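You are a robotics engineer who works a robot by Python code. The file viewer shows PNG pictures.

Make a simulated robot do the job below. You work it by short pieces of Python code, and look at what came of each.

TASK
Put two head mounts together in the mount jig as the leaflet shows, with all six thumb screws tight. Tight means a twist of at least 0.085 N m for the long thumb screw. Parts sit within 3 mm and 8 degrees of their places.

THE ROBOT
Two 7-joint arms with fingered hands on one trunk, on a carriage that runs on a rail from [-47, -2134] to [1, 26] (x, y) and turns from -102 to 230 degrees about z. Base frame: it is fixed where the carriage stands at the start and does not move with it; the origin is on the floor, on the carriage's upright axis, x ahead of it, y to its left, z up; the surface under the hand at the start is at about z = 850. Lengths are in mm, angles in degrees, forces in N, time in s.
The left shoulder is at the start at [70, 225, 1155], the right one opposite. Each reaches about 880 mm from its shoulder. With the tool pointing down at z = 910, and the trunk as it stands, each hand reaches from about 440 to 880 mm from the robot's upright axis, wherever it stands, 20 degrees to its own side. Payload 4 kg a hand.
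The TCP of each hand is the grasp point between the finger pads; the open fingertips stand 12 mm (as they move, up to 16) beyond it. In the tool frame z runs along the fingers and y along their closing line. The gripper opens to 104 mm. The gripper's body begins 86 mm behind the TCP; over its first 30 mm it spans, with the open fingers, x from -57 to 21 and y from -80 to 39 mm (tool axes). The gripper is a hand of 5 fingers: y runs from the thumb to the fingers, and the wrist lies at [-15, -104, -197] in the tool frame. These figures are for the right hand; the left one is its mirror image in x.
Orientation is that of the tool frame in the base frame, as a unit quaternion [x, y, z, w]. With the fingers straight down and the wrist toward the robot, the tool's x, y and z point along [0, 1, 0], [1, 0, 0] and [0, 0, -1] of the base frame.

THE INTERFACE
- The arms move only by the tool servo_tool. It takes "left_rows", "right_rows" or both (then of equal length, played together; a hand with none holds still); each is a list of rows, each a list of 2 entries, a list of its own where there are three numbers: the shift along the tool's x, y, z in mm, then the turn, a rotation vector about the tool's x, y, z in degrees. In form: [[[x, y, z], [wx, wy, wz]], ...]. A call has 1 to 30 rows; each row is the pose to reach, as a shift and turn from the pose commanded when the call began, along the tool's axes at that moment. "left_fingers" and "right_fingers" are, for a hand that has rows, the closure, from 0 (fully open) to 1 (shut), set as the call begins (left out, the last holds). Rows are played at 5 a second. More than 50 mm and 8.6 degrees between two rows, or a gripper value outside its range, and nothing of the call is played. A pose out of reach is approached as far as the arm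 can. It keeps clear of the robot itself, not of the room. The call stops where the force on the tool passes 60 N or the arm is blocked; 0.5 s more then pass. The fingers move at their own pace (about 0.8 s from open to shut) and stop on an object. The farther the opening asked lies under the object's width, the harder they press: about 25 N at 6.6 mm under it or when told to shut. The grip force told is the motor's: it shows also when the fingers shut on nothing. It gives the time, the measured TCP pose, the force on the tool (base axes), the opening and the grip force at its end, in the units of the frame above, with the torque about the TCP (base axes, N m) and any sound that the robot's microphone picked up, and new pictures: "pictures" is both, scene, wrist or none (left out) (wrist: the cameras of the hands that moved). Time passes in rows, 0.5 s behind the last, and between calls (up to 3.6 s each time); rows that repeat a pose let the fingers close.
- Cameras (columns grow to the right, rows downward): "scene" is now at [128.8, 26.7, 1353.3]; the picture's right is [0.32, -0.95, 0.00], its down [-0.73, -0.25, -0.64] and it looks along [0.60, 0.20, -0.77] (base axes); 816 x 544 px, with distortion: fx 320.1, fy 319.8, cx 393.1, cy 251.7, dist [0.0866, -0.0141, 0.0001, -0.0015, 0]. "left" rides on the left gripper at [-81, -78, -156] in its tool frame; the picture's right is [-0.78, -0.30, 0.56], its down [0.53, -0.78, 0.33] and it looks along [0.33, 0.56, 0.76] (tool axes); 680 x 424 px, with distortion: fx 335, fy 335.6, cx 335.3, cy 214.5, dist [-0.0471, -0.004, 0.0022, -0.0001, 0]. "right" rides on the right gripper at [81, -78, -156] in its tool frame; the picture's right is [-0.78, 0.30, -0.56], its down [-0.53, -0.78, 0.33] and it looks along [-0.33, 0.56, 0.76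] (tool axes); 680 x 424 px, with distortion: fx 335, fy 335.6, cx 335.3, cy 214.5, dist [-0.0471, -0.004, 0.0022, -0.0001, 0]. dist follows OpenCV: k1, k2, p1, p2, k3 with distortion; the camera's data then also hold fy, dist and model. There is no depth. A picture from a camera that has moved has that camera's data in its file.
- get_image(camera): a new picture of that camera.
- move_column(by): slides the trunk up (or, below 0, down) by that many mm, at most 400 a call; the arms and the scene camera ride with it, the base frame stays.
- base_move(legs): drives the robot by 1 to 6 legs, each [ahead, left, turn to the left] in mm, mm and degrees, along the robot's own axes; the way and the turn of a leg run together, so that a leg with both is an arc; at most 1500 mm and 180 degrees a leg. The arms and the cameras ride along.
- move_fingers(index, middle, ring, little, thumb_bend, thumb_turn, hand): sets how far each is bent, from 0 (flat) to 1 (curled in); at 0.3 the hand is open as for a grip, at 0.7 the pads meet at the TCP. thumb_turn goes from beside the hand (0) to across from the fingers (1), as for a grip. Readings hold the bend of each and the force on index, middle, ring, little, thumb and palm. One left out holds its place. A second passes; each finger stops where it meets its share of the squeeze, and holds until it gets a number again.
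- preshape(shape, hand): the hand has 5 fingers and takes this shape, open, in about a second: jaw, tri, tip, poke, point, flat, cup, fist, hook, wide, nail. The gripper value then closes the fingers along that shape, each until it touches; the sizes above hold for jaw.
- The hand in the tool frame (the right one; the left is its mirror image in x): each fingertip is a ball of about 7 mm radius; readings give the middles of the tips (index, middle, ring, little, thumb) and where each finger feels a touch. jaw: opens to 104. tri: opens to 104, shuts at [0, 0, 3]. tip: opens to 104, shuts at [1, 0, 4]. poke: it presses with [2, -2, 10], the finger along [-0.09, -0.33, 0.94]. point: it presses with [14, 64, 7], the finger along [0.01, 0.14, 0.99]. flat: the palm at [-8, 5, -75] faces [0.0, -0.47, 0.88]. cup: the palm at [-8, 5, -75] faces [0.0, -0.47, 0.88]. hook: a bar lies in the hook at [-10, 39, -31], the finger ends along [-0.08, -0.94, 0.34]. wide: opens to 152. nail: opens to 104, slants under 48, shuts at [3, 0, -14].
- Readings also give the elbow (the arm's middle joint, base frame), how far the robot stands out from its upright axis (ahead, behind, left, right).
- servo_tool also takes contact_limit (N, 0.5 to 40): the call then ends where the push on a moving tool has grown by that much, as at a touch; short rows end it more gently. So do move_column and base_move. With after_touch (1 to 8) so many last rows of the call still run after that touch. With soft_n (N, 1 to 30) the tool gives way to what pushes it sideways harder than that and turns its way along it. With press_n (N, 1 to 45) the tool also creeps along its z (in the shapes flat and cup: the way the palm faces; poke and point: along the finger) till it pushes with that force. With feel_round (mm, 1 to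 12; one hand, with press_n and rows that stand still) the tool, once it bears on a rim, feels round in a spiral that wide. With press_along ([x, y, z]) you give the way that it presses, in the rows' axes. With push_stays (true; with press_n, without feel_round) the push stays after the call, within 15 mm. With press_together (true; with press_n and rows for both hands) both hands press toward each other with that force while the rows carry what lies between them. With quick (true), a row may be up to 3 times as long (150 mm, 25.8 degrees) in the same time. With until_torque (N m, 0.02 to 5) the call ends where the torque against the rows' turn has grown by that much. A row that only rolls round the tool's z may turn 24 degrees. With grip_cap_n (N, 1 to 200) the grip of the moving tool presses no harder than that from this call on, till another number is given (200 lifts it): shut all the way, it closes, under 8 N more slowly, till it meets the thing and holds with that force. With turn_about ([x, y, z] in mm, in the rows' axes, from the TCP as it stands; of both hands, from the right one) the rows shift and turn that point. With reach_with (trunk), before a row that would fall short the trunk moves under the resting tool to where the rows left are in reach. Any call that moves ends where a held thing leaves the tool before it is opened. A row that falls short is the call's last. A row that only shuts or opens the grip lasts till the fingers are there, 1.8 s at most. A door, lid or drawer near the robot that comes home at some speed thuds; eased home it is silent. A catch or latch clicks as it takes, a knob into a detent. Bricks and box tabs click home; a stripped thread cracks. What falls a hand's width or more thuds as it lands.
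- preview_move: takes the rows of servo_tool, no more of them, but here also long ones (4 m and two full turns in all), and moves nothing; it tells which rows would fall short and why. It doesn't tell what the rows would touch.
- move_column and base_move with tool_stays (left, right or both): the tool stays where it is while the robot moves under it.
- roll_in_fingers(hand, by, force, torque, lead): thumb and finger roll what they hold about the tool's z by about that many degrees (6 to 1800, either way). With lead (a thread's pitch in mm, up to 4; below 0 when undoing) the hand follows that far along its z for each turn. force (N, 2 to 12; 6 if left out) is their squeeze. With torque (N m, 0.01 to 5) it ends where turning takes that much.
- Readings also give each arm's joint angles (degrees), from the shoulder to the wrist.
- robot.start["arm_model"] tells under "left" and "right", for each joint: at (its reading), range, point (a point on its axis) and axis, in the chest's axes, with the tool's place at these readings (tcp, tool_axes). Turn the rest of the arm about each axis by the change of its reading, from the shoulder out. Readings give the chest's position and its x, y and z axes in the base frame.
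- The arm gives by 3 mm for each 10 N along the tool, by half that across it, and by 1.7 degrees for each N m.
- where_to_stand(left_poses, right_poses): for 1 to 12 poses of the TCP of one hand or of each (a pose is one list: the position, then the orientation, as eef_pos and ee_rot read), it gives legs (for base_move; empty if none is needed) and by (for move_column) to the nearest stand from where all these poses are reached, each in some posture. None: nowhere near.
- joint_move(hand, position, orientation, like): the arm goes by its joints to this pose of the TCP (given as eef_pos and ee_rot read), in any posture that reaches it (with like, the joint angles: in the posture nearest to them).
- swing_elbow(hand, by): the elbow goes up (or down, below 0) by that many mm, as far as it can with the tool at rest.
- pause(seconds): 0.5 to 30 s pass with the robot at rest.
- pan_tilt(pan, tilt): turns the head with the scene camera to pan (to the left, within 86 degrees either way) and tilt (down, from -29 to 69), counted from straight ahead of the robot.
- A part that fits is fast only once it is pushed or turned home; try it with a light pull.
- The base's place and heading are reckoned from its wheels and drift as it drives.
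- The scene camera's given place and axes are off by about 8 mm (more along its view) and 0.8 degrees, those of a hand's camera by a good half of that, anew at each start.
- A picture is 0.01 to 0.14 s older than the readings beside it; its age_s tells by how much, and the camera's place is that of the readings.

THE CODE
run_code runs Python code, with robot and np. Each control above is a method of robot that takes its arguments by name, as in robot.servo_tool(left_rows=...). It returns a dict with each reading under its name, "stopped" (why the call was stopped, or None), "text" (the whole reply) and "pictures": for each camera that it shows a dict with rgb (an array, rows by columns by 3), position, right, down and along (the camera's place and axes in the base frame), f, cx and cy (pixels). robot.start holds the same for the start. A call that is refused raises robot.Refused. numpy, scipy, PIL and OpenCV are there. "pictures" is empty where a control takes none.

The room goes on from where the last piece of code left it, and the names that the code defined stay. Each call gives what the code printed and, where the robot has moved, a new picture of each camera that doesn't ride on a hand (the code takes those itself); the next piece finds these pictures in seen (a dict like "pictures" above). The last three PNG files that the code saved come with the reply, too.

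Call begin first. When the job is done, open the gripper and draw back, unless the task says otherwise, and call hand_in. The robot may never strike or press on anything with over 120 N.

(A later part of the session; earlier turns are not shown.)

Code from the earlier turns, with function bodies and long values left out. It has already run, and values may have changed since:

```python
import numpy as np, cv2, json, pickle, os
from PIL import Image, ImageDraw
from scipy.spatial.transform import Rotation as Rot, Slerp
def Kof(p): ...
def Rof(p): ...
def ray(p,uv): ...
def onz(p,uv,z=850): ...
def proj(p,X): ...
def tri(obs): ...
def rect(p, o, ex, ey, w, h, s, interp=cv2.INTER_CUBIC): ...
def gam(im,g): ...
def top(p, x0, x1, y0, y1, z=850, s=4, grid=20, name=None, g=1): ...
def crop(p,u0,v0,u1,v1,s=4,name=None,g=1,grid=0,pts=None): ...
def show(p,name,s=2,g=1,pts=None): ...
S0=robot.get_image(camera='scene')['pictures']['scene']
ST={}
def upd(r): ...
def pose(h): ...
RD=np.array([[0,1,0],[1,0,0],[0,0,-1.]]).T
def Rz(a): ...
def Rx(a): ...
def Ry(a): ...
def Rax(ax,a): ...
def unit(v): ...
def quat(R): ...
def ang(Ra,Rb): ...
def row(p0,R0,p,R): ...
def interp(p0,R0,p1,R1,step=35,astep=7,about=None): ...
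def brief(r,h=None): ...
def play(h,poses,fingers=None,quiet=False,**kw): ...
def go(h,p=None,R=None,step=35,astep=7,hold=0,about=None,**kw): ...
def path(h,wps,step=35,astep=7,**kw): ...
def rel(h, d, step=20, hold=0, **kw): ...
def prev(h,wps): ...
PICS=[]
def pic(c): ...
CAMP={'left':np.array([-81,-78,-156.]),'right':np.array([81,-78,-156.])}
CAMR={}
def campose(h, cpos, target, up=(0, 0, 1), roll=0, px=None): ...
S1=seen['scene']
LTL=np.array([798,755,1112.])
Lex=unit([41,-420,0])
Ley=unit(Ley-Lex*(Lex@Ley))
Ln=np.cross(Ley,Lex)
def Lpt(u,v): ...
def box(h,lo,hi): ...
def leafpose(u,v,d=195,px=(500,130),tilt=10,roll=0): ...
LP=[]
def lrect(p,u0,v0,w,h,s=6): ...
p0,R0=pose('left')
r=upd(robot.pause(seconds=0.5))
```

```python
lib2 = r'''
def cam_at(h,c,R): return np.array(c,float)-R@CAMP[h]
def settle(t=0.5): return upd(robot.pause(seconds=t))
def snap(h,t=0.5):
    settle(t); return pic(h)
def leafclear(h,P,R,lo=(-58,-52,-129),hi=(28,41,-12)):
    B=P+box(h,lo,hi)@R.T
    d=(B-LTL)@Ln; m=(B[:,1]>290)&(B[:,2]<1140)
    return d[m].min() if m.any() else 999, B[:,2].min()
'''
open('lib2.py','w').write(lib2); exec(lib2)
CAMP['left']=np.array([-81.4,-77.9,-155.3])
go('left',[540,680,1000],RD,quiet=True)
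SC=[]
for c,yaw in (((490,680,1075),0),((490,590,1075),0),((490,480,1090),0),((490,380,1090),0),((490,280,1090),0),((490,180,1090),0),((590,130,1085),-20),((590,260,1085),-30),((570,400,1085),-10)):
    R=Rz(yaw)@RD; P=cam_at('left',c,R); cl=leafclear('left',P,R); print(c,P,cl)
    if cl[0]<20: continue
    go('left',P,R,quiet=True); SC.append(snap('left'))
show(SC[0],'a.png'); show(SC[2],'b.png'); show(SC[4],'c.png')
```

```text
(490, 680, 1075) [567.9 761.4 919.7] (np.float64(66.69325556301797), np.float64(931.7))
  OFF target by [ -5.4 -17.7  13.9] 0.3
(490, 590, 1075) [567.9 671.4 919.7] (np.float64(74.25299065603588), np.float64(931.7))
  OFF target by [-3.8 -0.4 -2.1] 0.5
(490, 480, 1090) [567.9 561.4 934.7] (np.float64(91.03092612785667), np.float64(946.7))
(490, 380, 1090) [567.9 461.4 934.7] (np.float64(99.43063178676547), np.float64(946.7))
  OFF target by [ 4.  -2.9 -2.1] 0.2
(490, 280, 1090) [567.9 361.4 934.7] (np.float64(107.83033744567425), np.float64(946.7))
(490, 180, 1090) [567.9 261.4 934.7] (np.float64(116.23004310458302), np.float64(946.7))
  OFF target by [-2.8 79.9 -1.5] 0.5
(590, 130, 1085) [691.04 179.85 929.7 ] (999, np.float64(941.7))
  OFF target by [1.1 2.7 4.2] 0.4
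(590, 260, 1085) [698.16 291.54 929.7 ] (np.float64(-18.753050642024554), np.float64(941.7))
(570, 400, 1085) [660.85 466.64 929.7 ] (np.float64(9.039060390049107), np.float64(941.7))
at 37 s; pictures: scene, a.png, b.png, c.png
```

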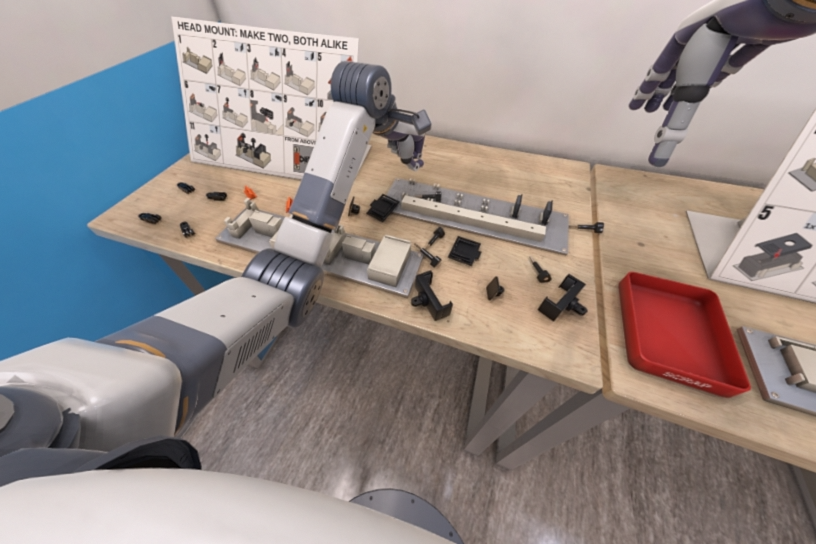

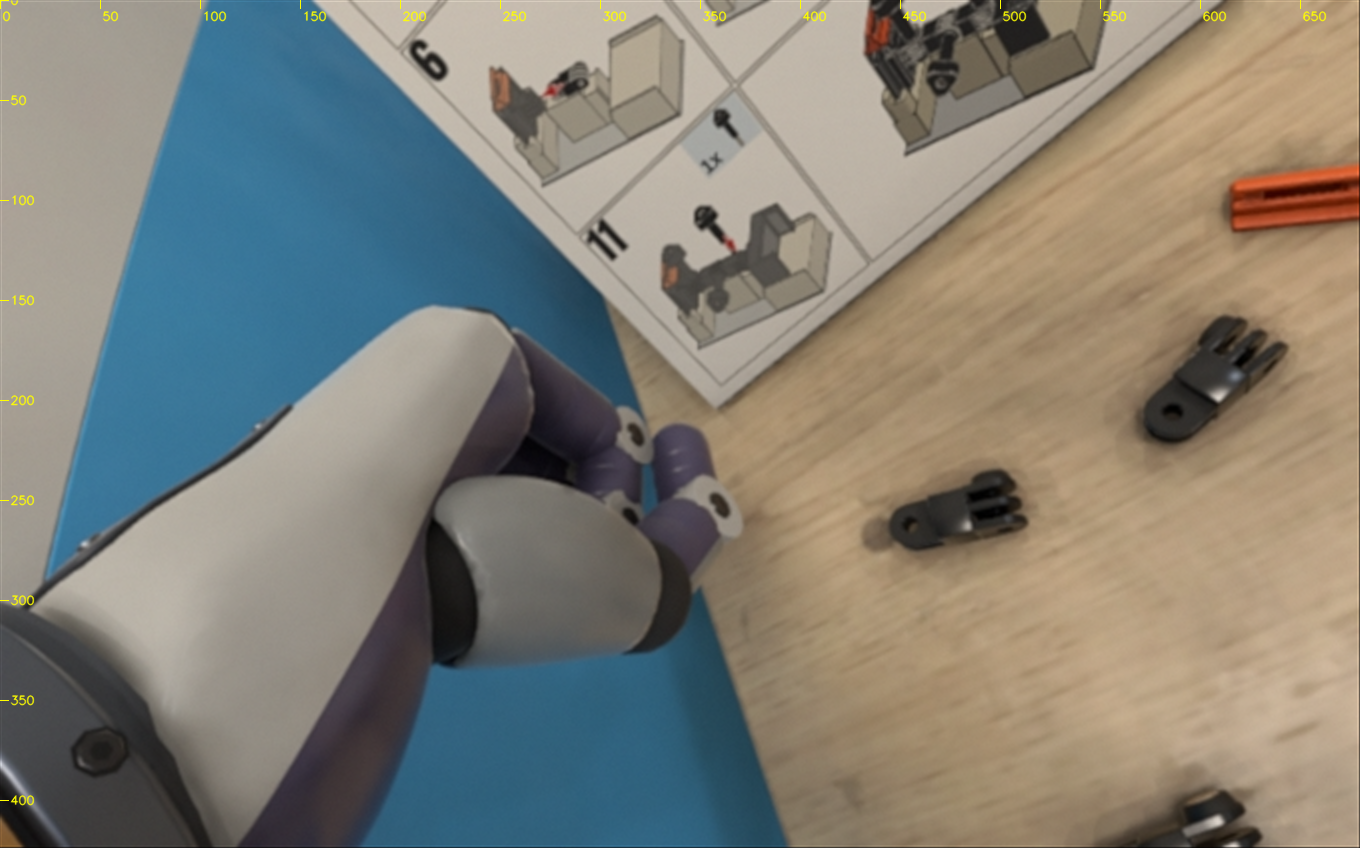

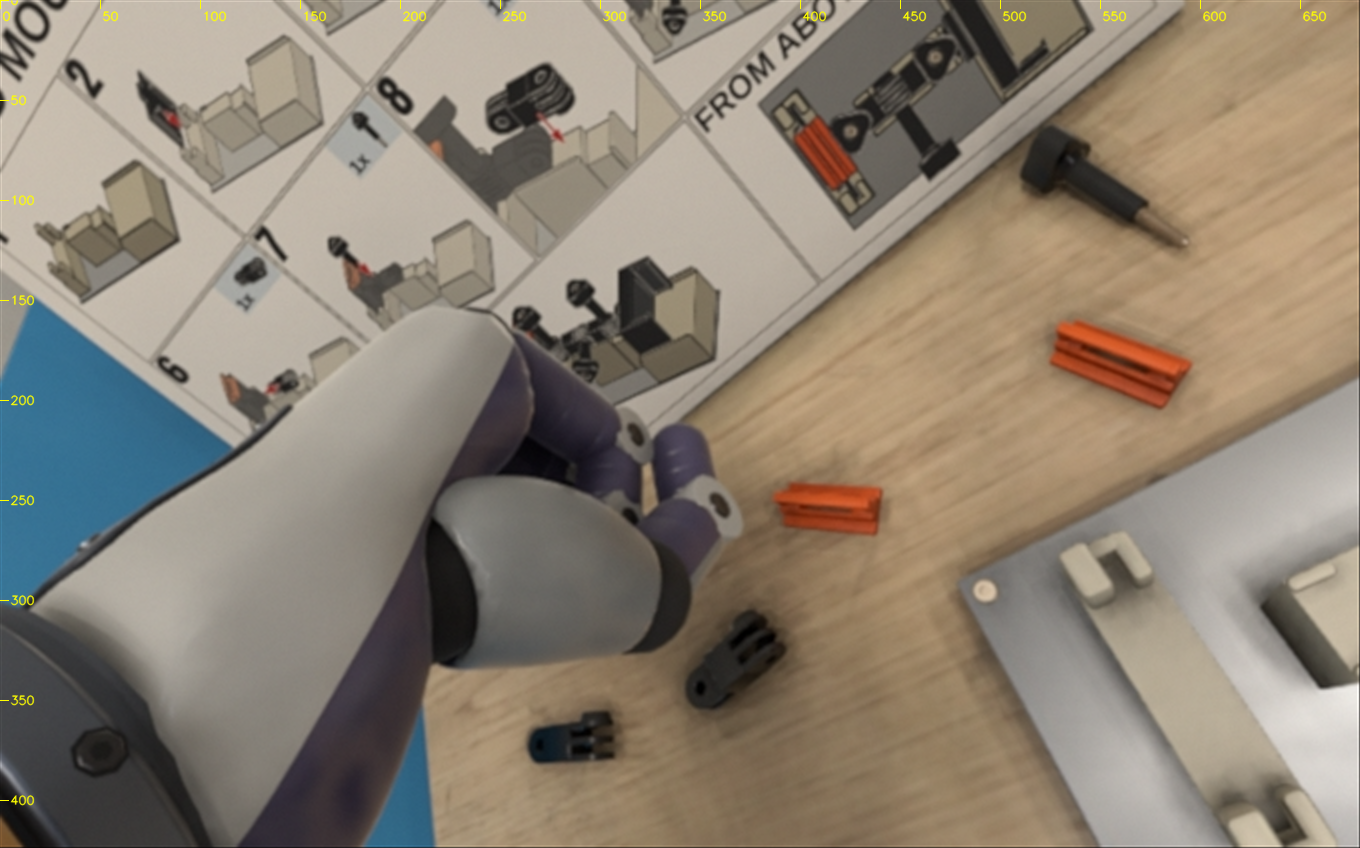

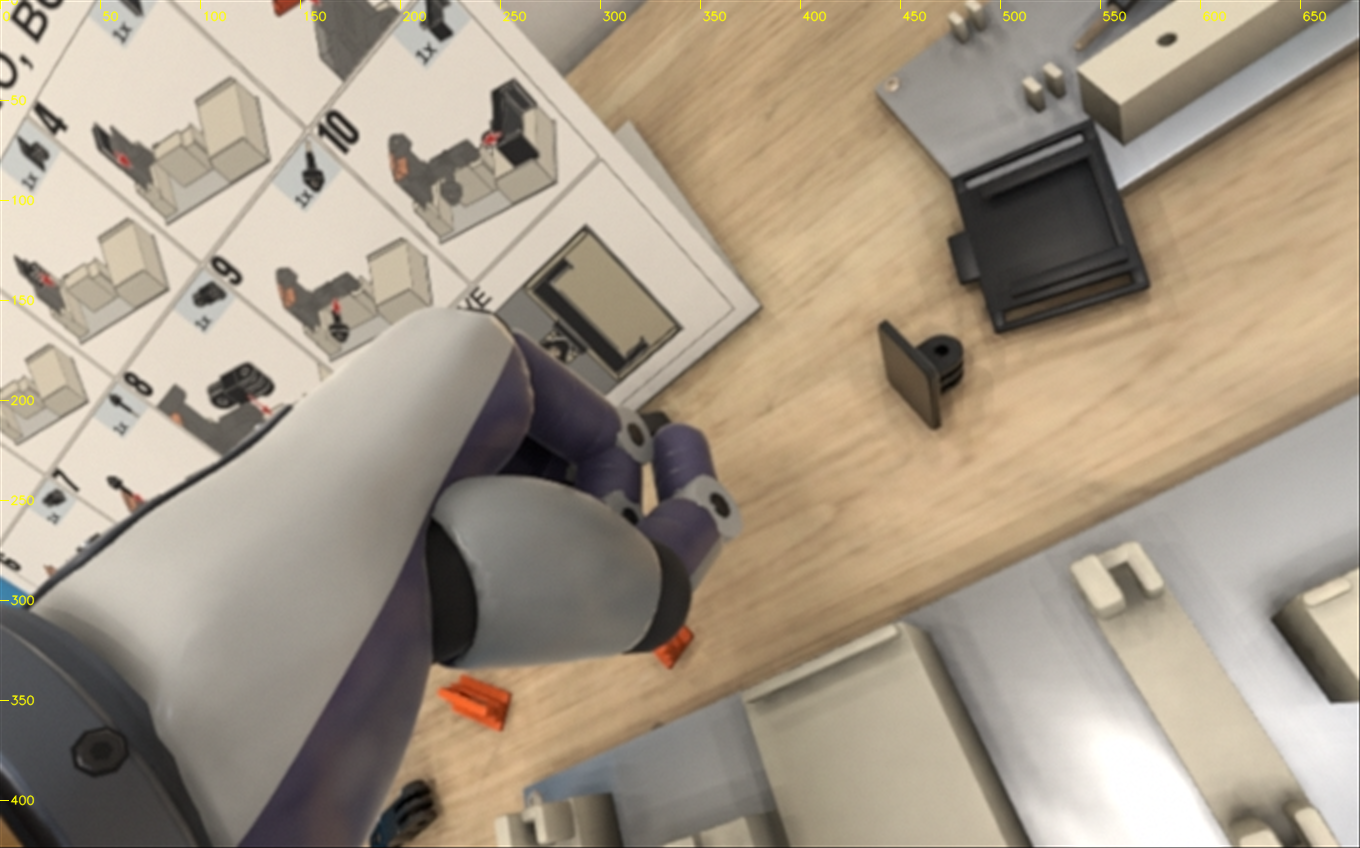

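```python
lib3 = r'''
AM=robot.start['arm_model']
def fk(h,q,full=False):
    m=AM[h]; R=np.eye(3); t=np.zeros(3); pts=[]; axs=[]
    for i in range(7):
        a=np.array(m['axis'][i]); c=np.array(m['point'][i])
        pts.append(R@c+t); axs.append(R@a)
        Ri=Rot.from_rotvec(a/np.linalg.norm(a)*np.radians(q[i]-m['at'][i])).as_matrix()
        t=R@(c-Ri@c)+t; R=R@Ri
    T=np.array(m['tool_axes']).T; u,s,vt=np.linalg.svd(T); T=u@vt
    p=R@np.array(m['tcp'])+t; Rt=R@T
    return (p,Rt,np.array(pts),np.array(axs)) if full else (p,Rt)
def chest():
    return np.array(ST['chest position'],float),np.array(ST['chest axes'],float).T
def ik(h,P,R,q0,cp=None,cR=None,margin=3,it=60):
    if cp is None: cp,cR=chest()
    if cR is None: cR=np.eye(3)
    Pc=cR.T@(np.array(P,float)-cp); Rc=cR.T@R
    rg=np.array(AM[h]['range']); lo=rg[:,0]+margin; hi=rg[:,1]-margin; mid=rg.mean(1); half=(rg[:,1]-rg[:,0])/2
    q=np.clip(np.array(q0,float),lo,hi)
    for k in range(it):
        p,Rt,pts,axs=fk(h,q,True)
        e=np.r_[(Pc-p)/300,Rot.from_matrix(Rc@Rt.T).as_rotvec()]
        J=np.r_[np.cross(axs,p-pts).T/300,axs.T]
        u=(q-mid)/half; w=1/(1+20*u**8)
        Jw=J*w; Ji=(Jw.T@np.linalg.inv(Jw@J.T+1e-4*np.eye(6)))
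        dq=Ji@e+(np.eye(7)-Ji@J)@(-0.15*u**5*w if k<it-8 else np.zeros(7))
        dq=np.degrees(dq); dq*=min(1,15/max(1e-9,np.abs(dq).max()))
        q=np.clip(q+dq,lo,hi)
    p,Rt=fk(h,q)
    return q,np.linalg.norm(Pc-p),ang(Rt,Rc),float(np.minimum(q-rg[:,0],rg[:,1]-q).min())
'''
open('lib3.py','w').write(lib3); exec(lib3)
for p in SC:
    st=p['st']; q=st['left_joint angles']; pp,Rt=fk('left',q)
    cp=np.array(st['chest position']); cR=np.array(st['chest axes']).T
    print(q, st['left_eef_pos'], np.round(cp+cR@pp-st['left_eef_pos'],1), st['left_elbow'], st['chest position'])
show(SC[1],'a.png'); show(SC[5],'b.png'); show(SC[6],'c.png')
```

```text
[86.2, 56.0, -76.9, 4.4, -69.4, 67.2, 121.4] [562.4, 743.8, 933.8] [-1.3  1.   0.8] [273.4, 495.6, 1143.7] [-0.9, 0.9, 1152.6]
[77.6, 75.5, -80.6, 54.1, -75.0, 52.5, 152.7] [563.8, 670.8, 917.9] [ 1.4 -1.   1. ] [170.7, 548.2, 1138.5] [0.2, -0.9, 1158.2]
[33.0, 42.6, 17.7, 81.1, -138.3, 91.1, 160.7] [568.1, 561.8, 936.4] [ 0.6  2.1 -1.9] [220.3, 462.9, 960.4] [0.6, 2.0, 1153.6]
[30.0, 34.7, 13.9, 96.3, -144.1, 96.1, 172.4] [571.8, 459.0, 932.6] [-0.1  3.6 -1.2] [227.9, 420.9, 924.8] [0.7, 1.9, 1154.1]
[31.7, 17.3, 13.6, 108.0, -161.6, 105.9, 172.9] [566.0, 362.7, 935.1] [ 0.9  2.2 -1.1] [256.3, 330.3, 890.8] [0.6, 2.1, 1154.1]
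[31.7, 14.5, 12.5, 109.7, -163.8, 106.9, 172.8] [565.2, 341.2, 933.1] [ 0.7  2.  -0.1] [258.0, 314.4, 886.6] [0.6, 2.2, 1153.5]
[48.9, 7.8, -8.3, 80.6, -158.3, 91.6, 171.3] [691.9, 182.9, 933.7] [ 0.1  1.  -1.4] [335.0, 266.2, 946.6] [0.6, 2.0, 1154.0]
at 37 s; pictures: a.png, b.png, c.png
```

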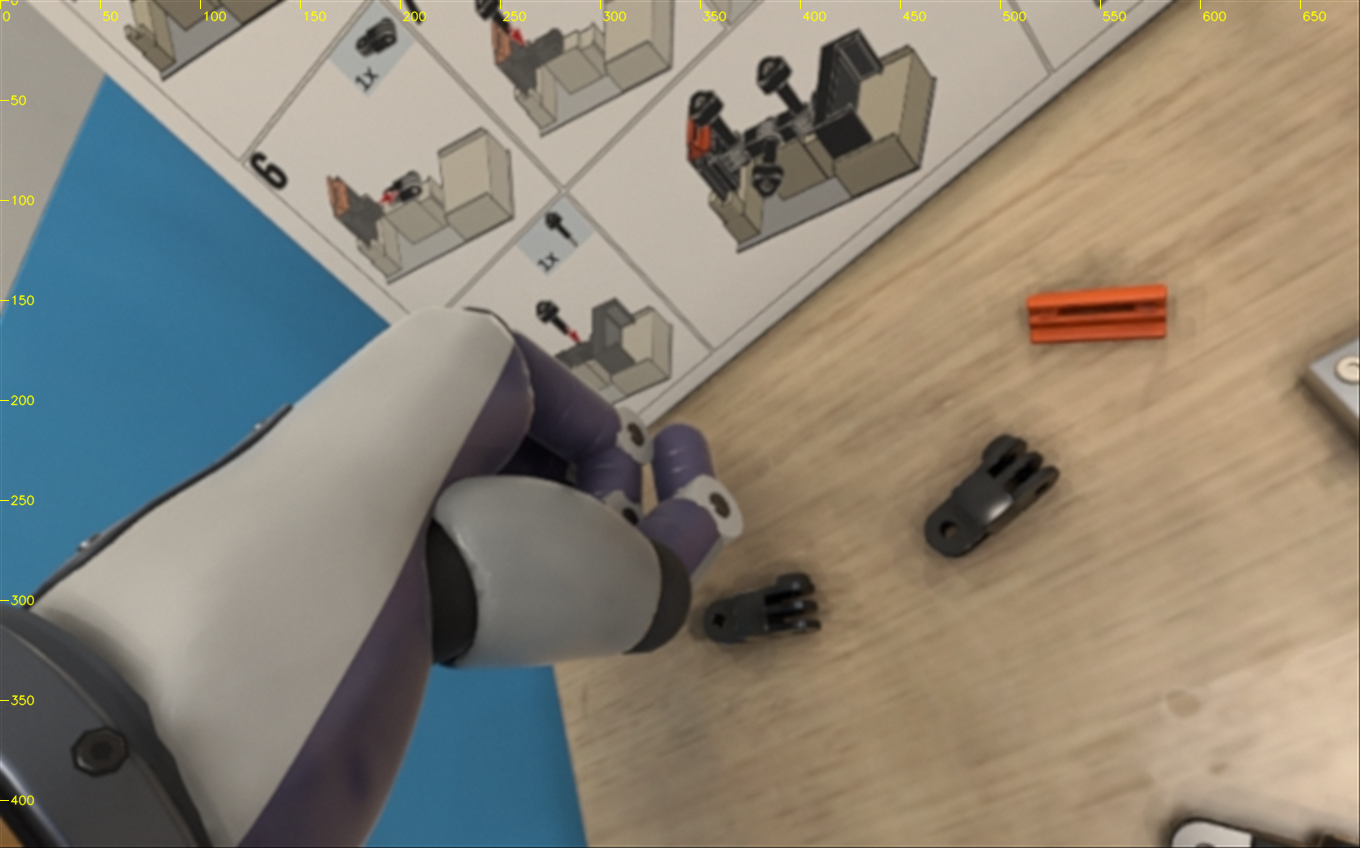

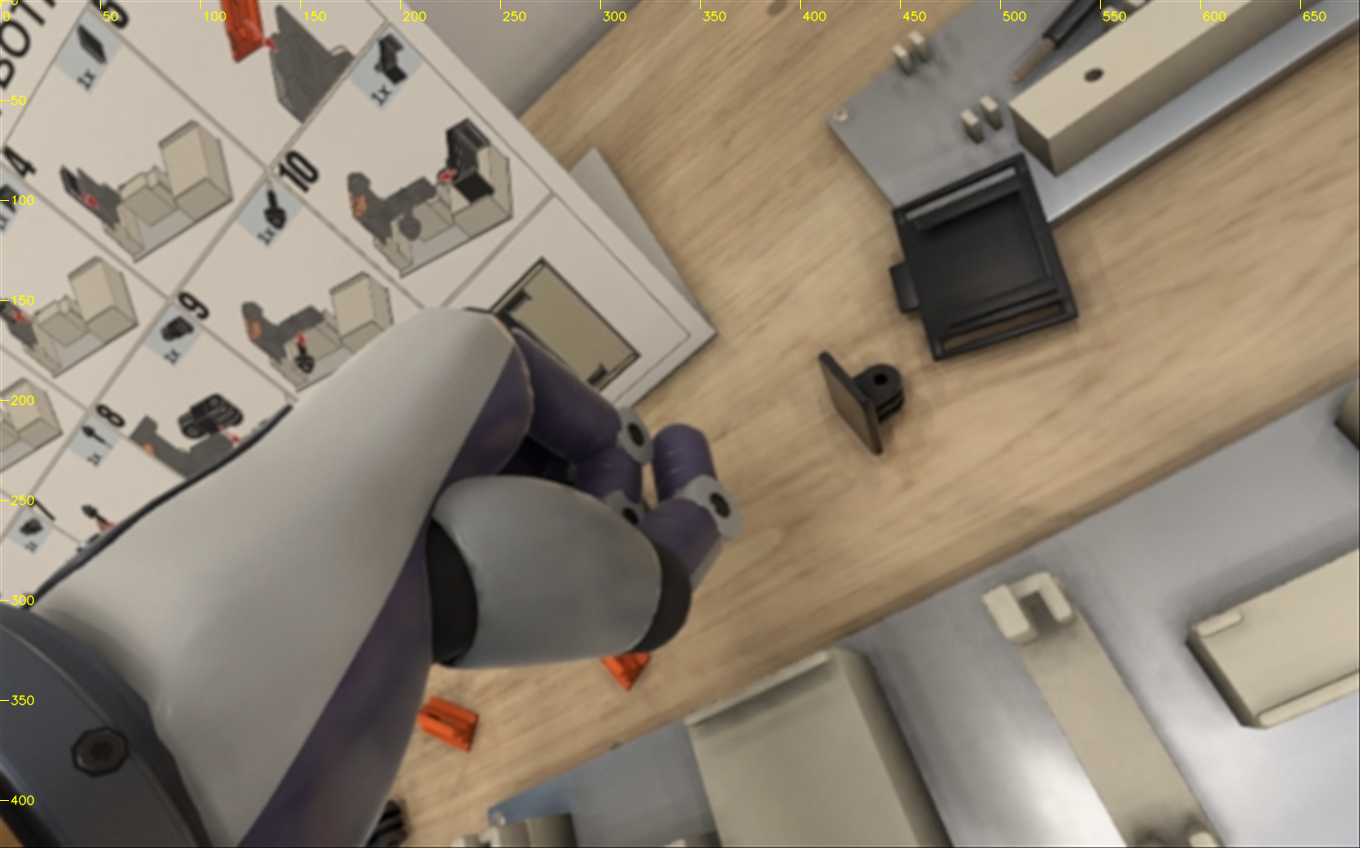

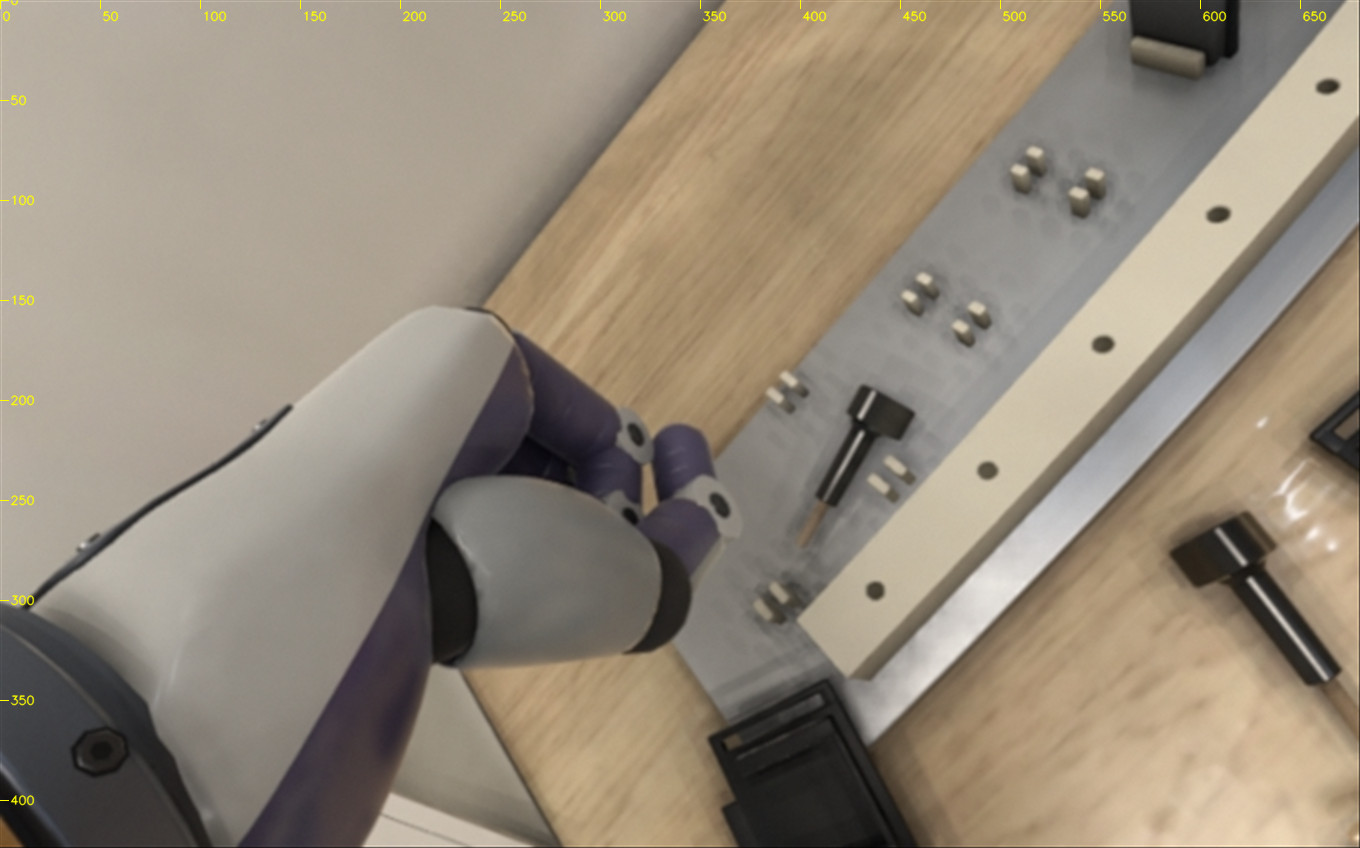

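```python
r=upd(robot.move_column(by=150)); brief(r)
print(ST['chest position'],ST['left_joint angles'],ST['right_joint angles'])
def postures(h,P,R,n=30,cp=None,cR=None,seed=0):
    rng=np.random.default_rng(seed); rg=np.array(AM[h]['range']); out=[]
    for i in range(n):
        q0=rg.mean(1)+(rg[:,1]-rg[:,0])*0.4*rng.uniform(-1,1,7)
        q,e,a,m=ik(h,P,R,q0,cp,cR)
        if e<1 and a<0.5 and not any(np.abs(q-o[0]).max()<25 for o in out):
            c0=chest()[0] if cp is None else cp; c1=chest()[1] if cR is None else cR
            out.append((q,m,c0+c1@fk(h,q,True)[2][3]))
    out.sort(key=lambda o:-o[1]); return out
for h,P in (('left',[560,330,1130]),('left',[490,400,900]),('right',[560,-130,1130]),('right',[490,100,900])):
    print(h,P)
    for o in postures(h,P,RD): print('  ',o[0].round(),round(o[1]),o[2].round())
```

```text
t=39.8 stop=None | left p=[693.7, 182.8, 1082.5] F=[0.4, -0.1, 0.7] T=[0.0, 0.0, -0.02] open=0.0 grip=0.1 ff=[0.0, 0.1, 0.0, 0.0, 0.0, 0.0] | right p=[544.8, -131.7, 1305.8] F=[0.6, -0.8, 0.3] T=[-0.04, 0.01, 0.05] open=103.2 grip=0.0 ff=[0.1, 0.0, 0.0, 0.0, 0.0, 0.0]
[1.1, 0.4, 1302.4] [49.3, 8.3, -8.9, 80.4, -157.7, 91.5, 171.8] [96.5, 35.8, -61.7, 106.1, -111.5, 104.8, -118.7]
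left [560, 330, 1130]
   [ 75.  69. -67. 112.  63. -72.  43.] 32 [ 205.  537. 1273.]
   [  72.   69.  -64.  112. -117.   73. -137.] 32 [ 205.  537. 1269.]
   [ 115.   69. -116.  112.   70.  -58.   49.] 31 [ 200.  537. 1353.]
   [ 44.  56. -25. 112.  52. -89.  32.] 26 [ 223.  501. 1172.]
   [  46.   57.  -28.  112. -126.   88. -147.] 25 [ 220.  506. 1181.]
   [-36. 125.  24. 112.  78. -38.  57.] 22 [ 205.  498. 1456.]
   [ -31.  135.   13.  112.  -99.   28. -119.] 12 [ 213.  463. 1501.]
   [133. -20. 139. 112. 105.  45.  85.] 3 [ 318.  122. 1512.]
   [133. -20. 139. 112. -75. -45. -95.] 3 [ 319.  122. 1512.]
   [  52.  -17.   37.  112.  -24. -112.  -44.] 3 [ 339.  139. 1111.]
left [490, 400, 900]
   [ -3.  31.  11. 108.  33. -71.   0.] 36 [  76.  405. 1013.]
   [ 26.  76. -54. 108.  39. -40.  49.] 36 [ 123.  552. 1221.]
   [ 54.  79. -87. 108.  37. -35.  58.] 36 [ 142.  555. 1252.]
   [  36.   78.  -66.  108. -142.   38. -127.] 22 [ 131.  554. 1234.]
   [  -3.   59.  -11.  108. -140.   53. -153.] 19 [  82.  514. 1123.]
   [ 19. -10.  46. 108.   6. -89. -47.] 13 [195. 182. 988.]
   [   3.   15.   23.  108. -155.   80.  164.] 8 [104. 320. 977.]
   [  89.  -15.  127.  108.  -35.  -68. -118.] 8 [ 403.  153. 1282.]
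   [ 82. -19. 119. 108. 147.  72.  69.] 4 [ 395.  133. 1250.]
   [-62. 140.  -5. 108. 156.  27. -18.] 4 [ 307.  447. 1407.]
right [560, -130, 1130]
   [  96.   43.  -92.  114. -121.   78. -105.] 30 [ 333. -441. 1328.]
   [ 107.   42. -106.  114.   63.  -71.   79.] 30 [ 329. -436. 1374.]
   [ 78.  41. -71. 114.  51. -90.  67.] 25 [ 336. -433. 1253.]
   [  75.   40.  -67.  114. -130.   92. -115.] 23 [ 336. -429. 1237.]
   [ 128.   32. -133.  114. -109.   52.  -91.] 14 [ 313. -391. 1475.]
   [ -58.  144.   55.  114. -112.   58.  -94.] 3 [ 319. -411. 1443.]
   [-58. 144.  55. 114.  68. -58.  86.] 3 [ 319. -411. 1443.]
right [490, 100, 900]
   [ 63.   5. -96.  92.  25. -85.  95.] 28 [ 372. -232. 1144.]
   [ 26.  -5. -56.  92. -11. -90.  55.] 18 [ 231. -180. 1005.]
   [  89.   -6. -126.   92. -133.   67.  -60.] 17 [ 407. -174. 1285.]
   [  67.    4. -101.   92. -151.   83.  -81.] 13 [ 383. -228. 1165.]
   [  17.  -12.  -45.   92.  158.   87. -136.] 6 [ 183. -140.  992.]
at 40 s; pictures: scene
```

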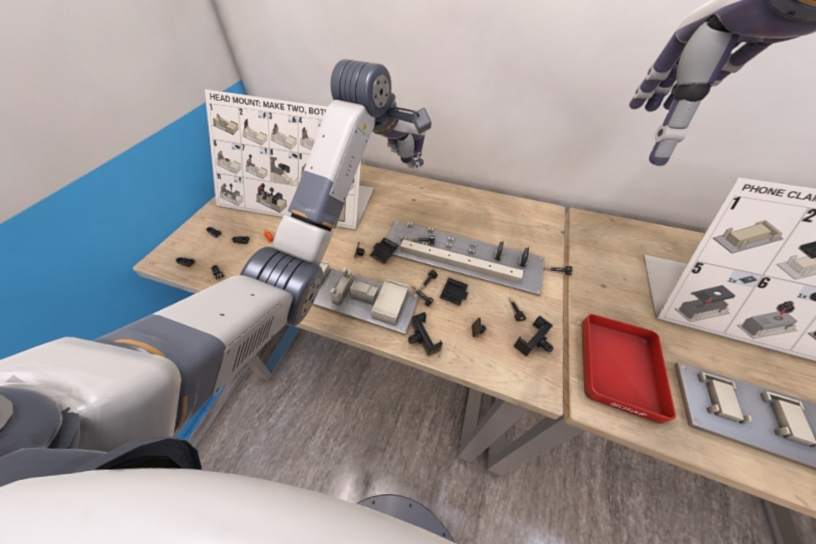

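```python
go('left',[620,330,1200],RD)
q,e,a,m=ik('left',[560,330,1180],RD,[60,62,-45,112,57,-80,37]); print(q,e,a,m)
try:
    r=upd(robot.joint_move(hand='left',position=[560,330,1180],orientation=quat(RD),like=[float(x) for x in q])); brief(r,'left'); print(ST['left_joint angles'])
except robot.Refused as e: print('refused',e)
r=upd(robot.preshape(shape='fist',hand='right'))
q,e,a,m=ik('right',[560,-180,1200],RD,[78,41,-71,114,51,-90,67]); print(q,e,a,m)
try:
    r=upd(robot.joint_move(hand='right',position=[560,-180,1200],orientation=quat(RD),like=[float(x) for x in q])); brief(r,'right'); print(ST['right_joint angles'])
except robot.Refused as e: print('refused',e)
```

```text
t=41.0 stop=None | left p=[649.2, 266.9, 1147.3] F=[-0.3, 0.8, 0.6] T=[-0.02, -0.05, -0.02] open=0.0 grip=0.1 ff=[0.0, 0.1, 0.0, 0.0, 0.0, 0.0]
   left hand out of reach, approached as far as the arm can: row 4 (row 4: joint 5, 7 at its end (1 is at the shoulder); short by 23.0 mm and 3.0 degrees)
   left joints allow a turn about the tool's z of: [100.0, 0.0]
  OFF target by [ 29.2 -63.1 -52.7] 9.7
[ 74.25  67.08 -58.02 110.29  66.34 -79.9   39.73] 2.0495186137532011e-13 4.526062069254235e-15 33.712816421159474
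t=46.8 stop=None | left p=[559.9, 330.1, 1180.6] F=[-0.5, 0.9, 0.4] T=[-0.02, -0.02, 0.0] open=96.0 grip=0.0 ff=[0.0, 0.2, 0.0, 0.0, 0.1, 0.0]
[74.6, 67.0, -58.4, 110.2, 66.5, -80.0, 39.7]
[ 96.    49.45 -80.86 113.04  65.92 -84.31  63.18] 4.001813022207649e-13 7.064599608237449e-14 30.686552503220383
t=53.6 stop=None | right p=[560.3, -180.2, 1199.2] F=[0.6, 0.2, 0.1] T=[-0.01, -0.01, -0.01] open=0.1 grip=0.1 ff=[0.1, 0.0, 0.0, 0.0, 0.1, 0.0]
[92.2, 49.2, -77.1, 113.3, 64.1, -85.9, 62.4]
at 54 s; pictures: scene
```

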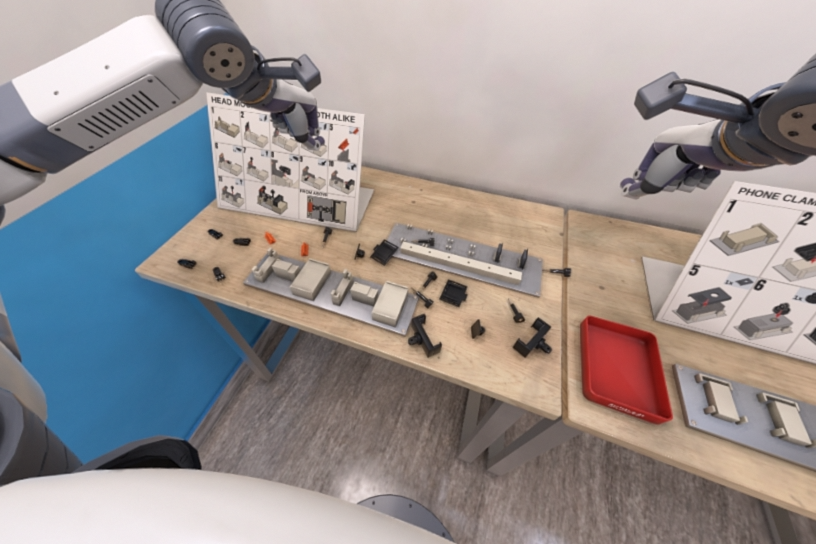

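```python
lib4 = r'''
def boxpts(lo,hi,n=4):
    g=[np.linspace(lo[i],hi[i],n) for i in range(3)]
    P=np.array(np.meshgrid(*g)).reshape(3,-1).T
    return P
def handpts(h,shape='fist'):
    if shape=='fist': P=boxpts([-58,-52,-129],[28,41,-12])
    else: P=np.r_[boxpts([-58,-68,-129],[24,50,-60]),boxpts([-50,-35,-60],[20,50,10])]
    P=np.r_[P,boxpts([60,-105,-190],[105,-55,-145],3),boxpts([-70,-160,-250],[40,-50,-145],3)]
    if h=='left': P=P*[-1,1,1]
    return P
BOXES=[([372,-2000,780],[1000,785,872]),([428,98,850],[545,522,918]),([622,-170,850],[755,235,905]),([955,-2000,0],[2000,2000,3000]),([390,-200,850],[600,110,890]),([380,-460,850],[640,-230,890])]
def sdbox(P,lo,hi):
    c=(np.array(lo)+hi)/2; e=(np.array(hi)-lo)/2; q=np.abs(P-c)-e
    return np.linalg.norm(np.maximum(q,0),axis=1)+np.minimum(q.max(1),0)
def clear(h,P,R,shape='fist'):
    W=P+handpts(h,shape)@R.T
    d=[sdbox(W,lo,hi).min() for lo,hi in BOXES]
    Lc=np.c_[(W-LTL)@Lex,(W-LTL)@Ley,(W-LTL)@Ln]
    d.append(sdbox(Lc,[0,0,-100],[420,300,0]).min())
    d.append(sdbox(W,[610,-900,850],[850,-385,1120]).min())
    return min(d)
def pixdir(h,px): return CAMR[h]@unit([(px[0]-335.3)/335,(px[1]-214.5)/335,1])
def viewpose(h,T,R,dist=190,px=None,cl=18,shape='fist'):
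    if px is None: px=(520,200) if h=='left' else (150,200)
    v=R@pixdir(h,px)
    while True:
        P=np.array(T,float)-v*dist-R@CAMP[h]
        if clear(h,P,R,shape)>=cl or dist>450: return P,dist
        dist+=5
def safego(h,P,R,shape='fist',cl=12,**kw):
    p0,R0=pose(h); P=np.array(P,float)
    q,e,a,m=ik(h,P,R,ST[h+'_joint angles'])
    if e>1 or a>1: print('  no ik',P.round(),round(e),round(a)); return None
    for up in (0,30,60,100,150):
        wps=[(P,R)] if up==0 else [(p0+[0,0,up],R0),(P+[0,0,up],R),(P,R)]
        a0,b0=p0,R0; c=1e9
        for w in wps:
            for pp,RR in interp(a0,b0,w[0],w[1],15,4): c=min(c,clear(h,pp,RR,shape))
            a0,b0=w
        if c>=min(cl,clear(h,p0,R0,shape)-1,clear(h,P,R,shape)-1): return path(h,wps,quiet=True,**kw)
    print('  no safe path'); return None
def view(h,T,R,dist=190,px=None,cl=18,shape='fist'):
    P,d=viewpose(h,T,R,dist,px,cl,shape)
    if safego(h,P,R,shape) is None: return None
    p=snap(h); print('pic',p['id'],h,'T',np.round(T),'dist',d,'q',np.round(ST[h+'_joint angles']).tolist()); return p
def Rt(yaw=0,pitch=0,roll=0):
    # pitch>0: fingers swing toward tool y (forward); roll>0: fingers swing toward tool x (left at yaw 0)
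    return Rz(yaw)@Ry(-pitch)@Rx(roll)@RD
'''
open('lib4.py','w').write(lib4); exec(lib4)
print(ST['left_shape'],ST['left_bend'],ST['left_opening'])
CAMP['right']=np.array([81.,-78.2,-155.8])
SR=[]
for T,R in (([520,-150,860],Rt(0)),([490,-45,860],Rt(0)),([450,60,860],Rt(15)),([570,40,860],Rt(20)),([720,-90,870],Rt(0,10)),([720,-200,860],Rt(-15,10)),([710,130,860],Rt(30,10))):
    SR.append(view('right',T,R))
show(SR[0],'a.png'); show(SR[2],'b.png'); show(SR[4],'c.png')
```

```text
fist [1.0, 1.0, 1.0, 1.0, 0.85, 0.85] 96.0
pic 17 right T [ 520 -150  860] dist 210 q [59.0, 59.0, -91.0, 111.0, 26.0, -54.0, 74.0]
pic 18 right T [490 -45 860] dist 210 q [58.0, 46.0, -93.0, 116.0, 20.0, -70.0, 85.0]
pic 19 right T [450  60 860] dist 210 q [59.0, 33.0, -94.0, 112.0, 21.0, -70.0, 77.0]
pic 20 right T [570  40 860] dist 225 q [68.0, 30.0, -94.0, 90.0, 39.0, -52.0, 58.0]
pic 21 right T [720 -90 870] dist 230 q [65.0, 36.0, -87.0, 78.0, 28.0, -46.0, 67.0]
pic 22 right T [ 720 -200  860] dist 220 q [62.0, 44.0, -86.0, 81.0, 23.0, -51.0, 79.0]
  OFF target by [ 4.2 -0.3  0.6] 0.3
pic 23 right T [710 130 860] dist 240 q [70.0, 5.0, -92.0, 43.0, 62.0, -28.0, 21.0]
at 69 s; pictures: scene, a.png, b.png, c.png
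```

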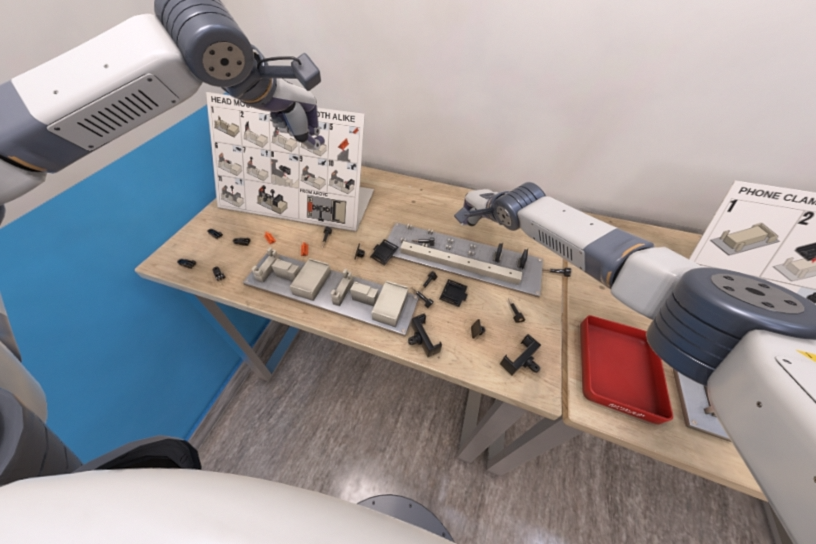

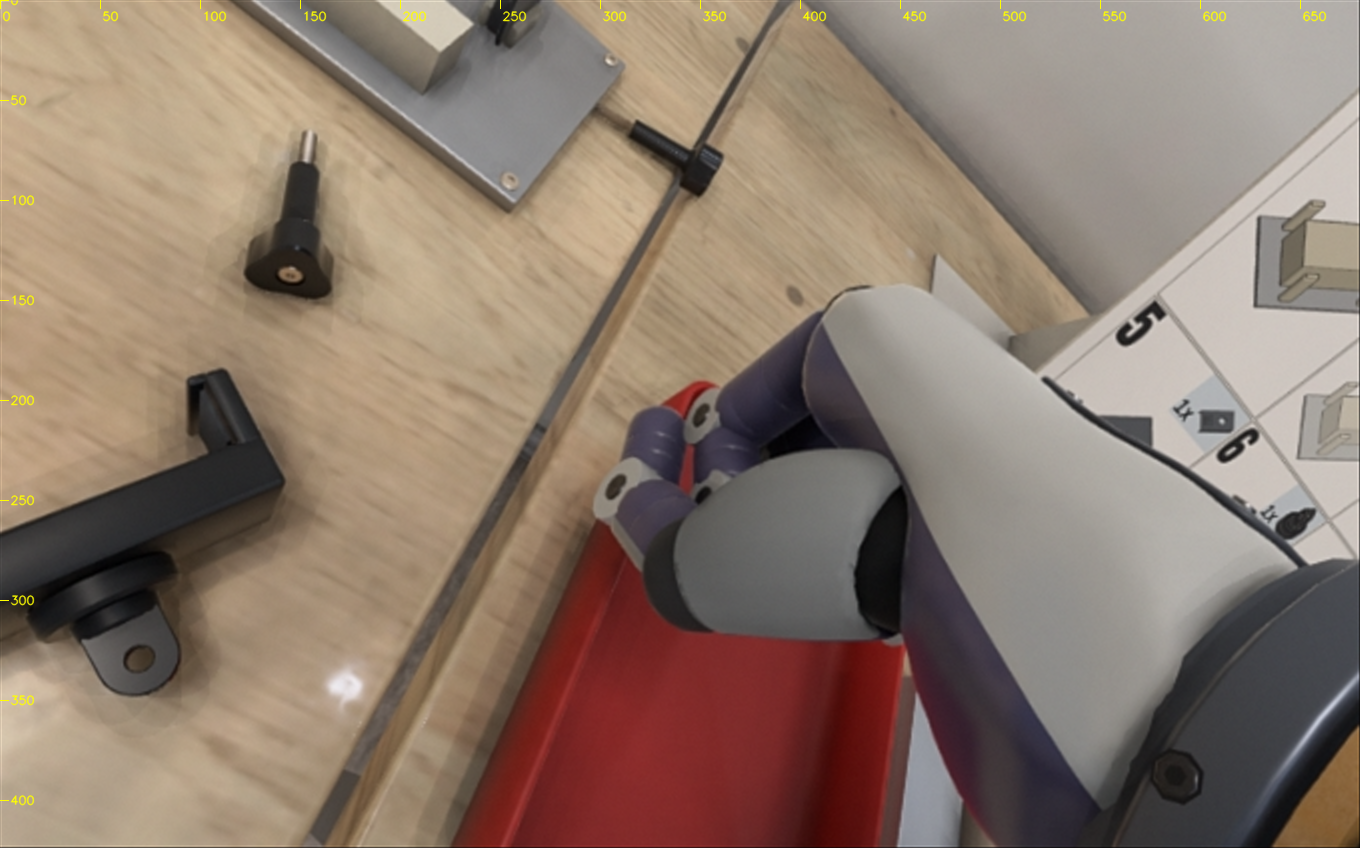

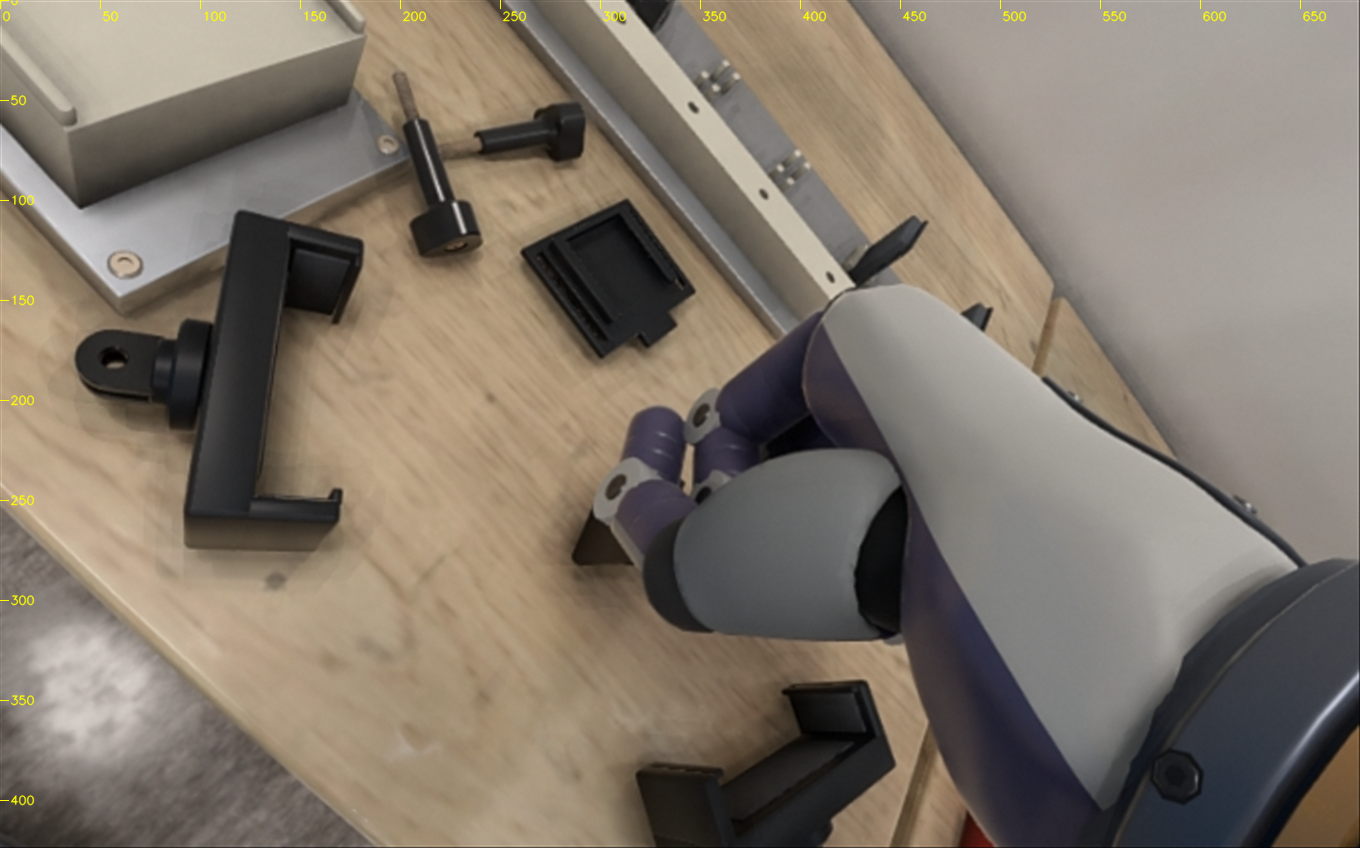

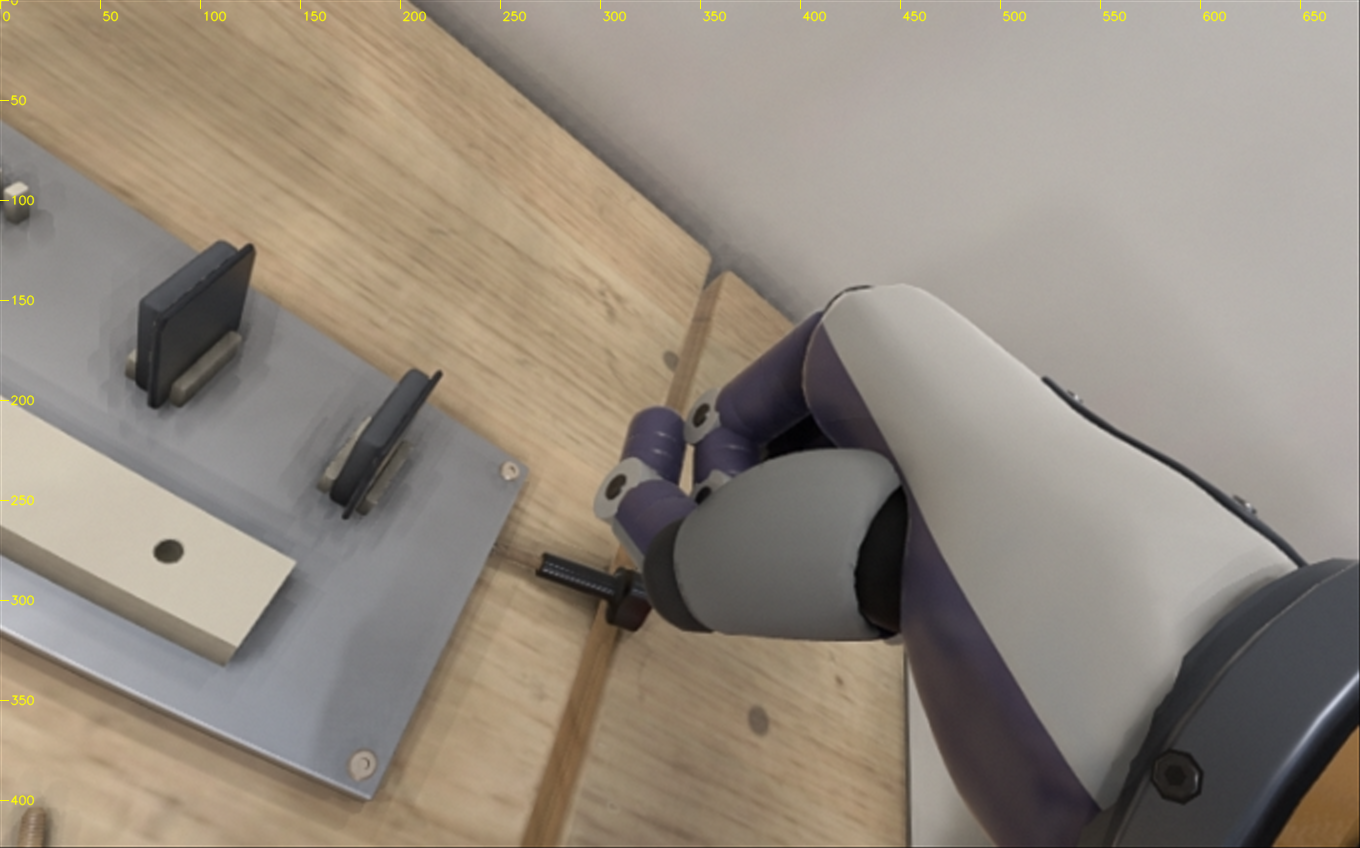

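```python
S2=seen['scene']
ims=[top(p,380,640,-260,0,z=865,s=2,grid=50) for p in (S0,R0 if isinstance(R0,dict) else S1,SR[0],SR[1],SR[2],S2)]
Image.fromarray(np.vstack([np.hstack(ims[:3]),np.hstack(ims[3:])])).save('a.png')
for p in SR: print(p['st']['right_eef_pos'],p['st']['chest position'])
```

```text
[519.9, -251.1, 899.1] [-0.2, 1.4, 1311.1]
[490.8, -148.8, 896.8] [0.6, -0.9, 1308.3]
[476.0, -40.3, 899.0] [0.4, -0.1, 1310.2]
[600.0, -57.4, 911.1] [0.1, 0.3, 1307.5]
[700.9, -194.0, 923.1] [-0.3, 0.1, 1311.7]
[681.4, -296.9, 905.4] [0.6, 0.4, 1308.9]
[747.1, 27.6, 920.6] [0.9, 0.5, 1309.2]
at 69 s; pictures: a.png
```

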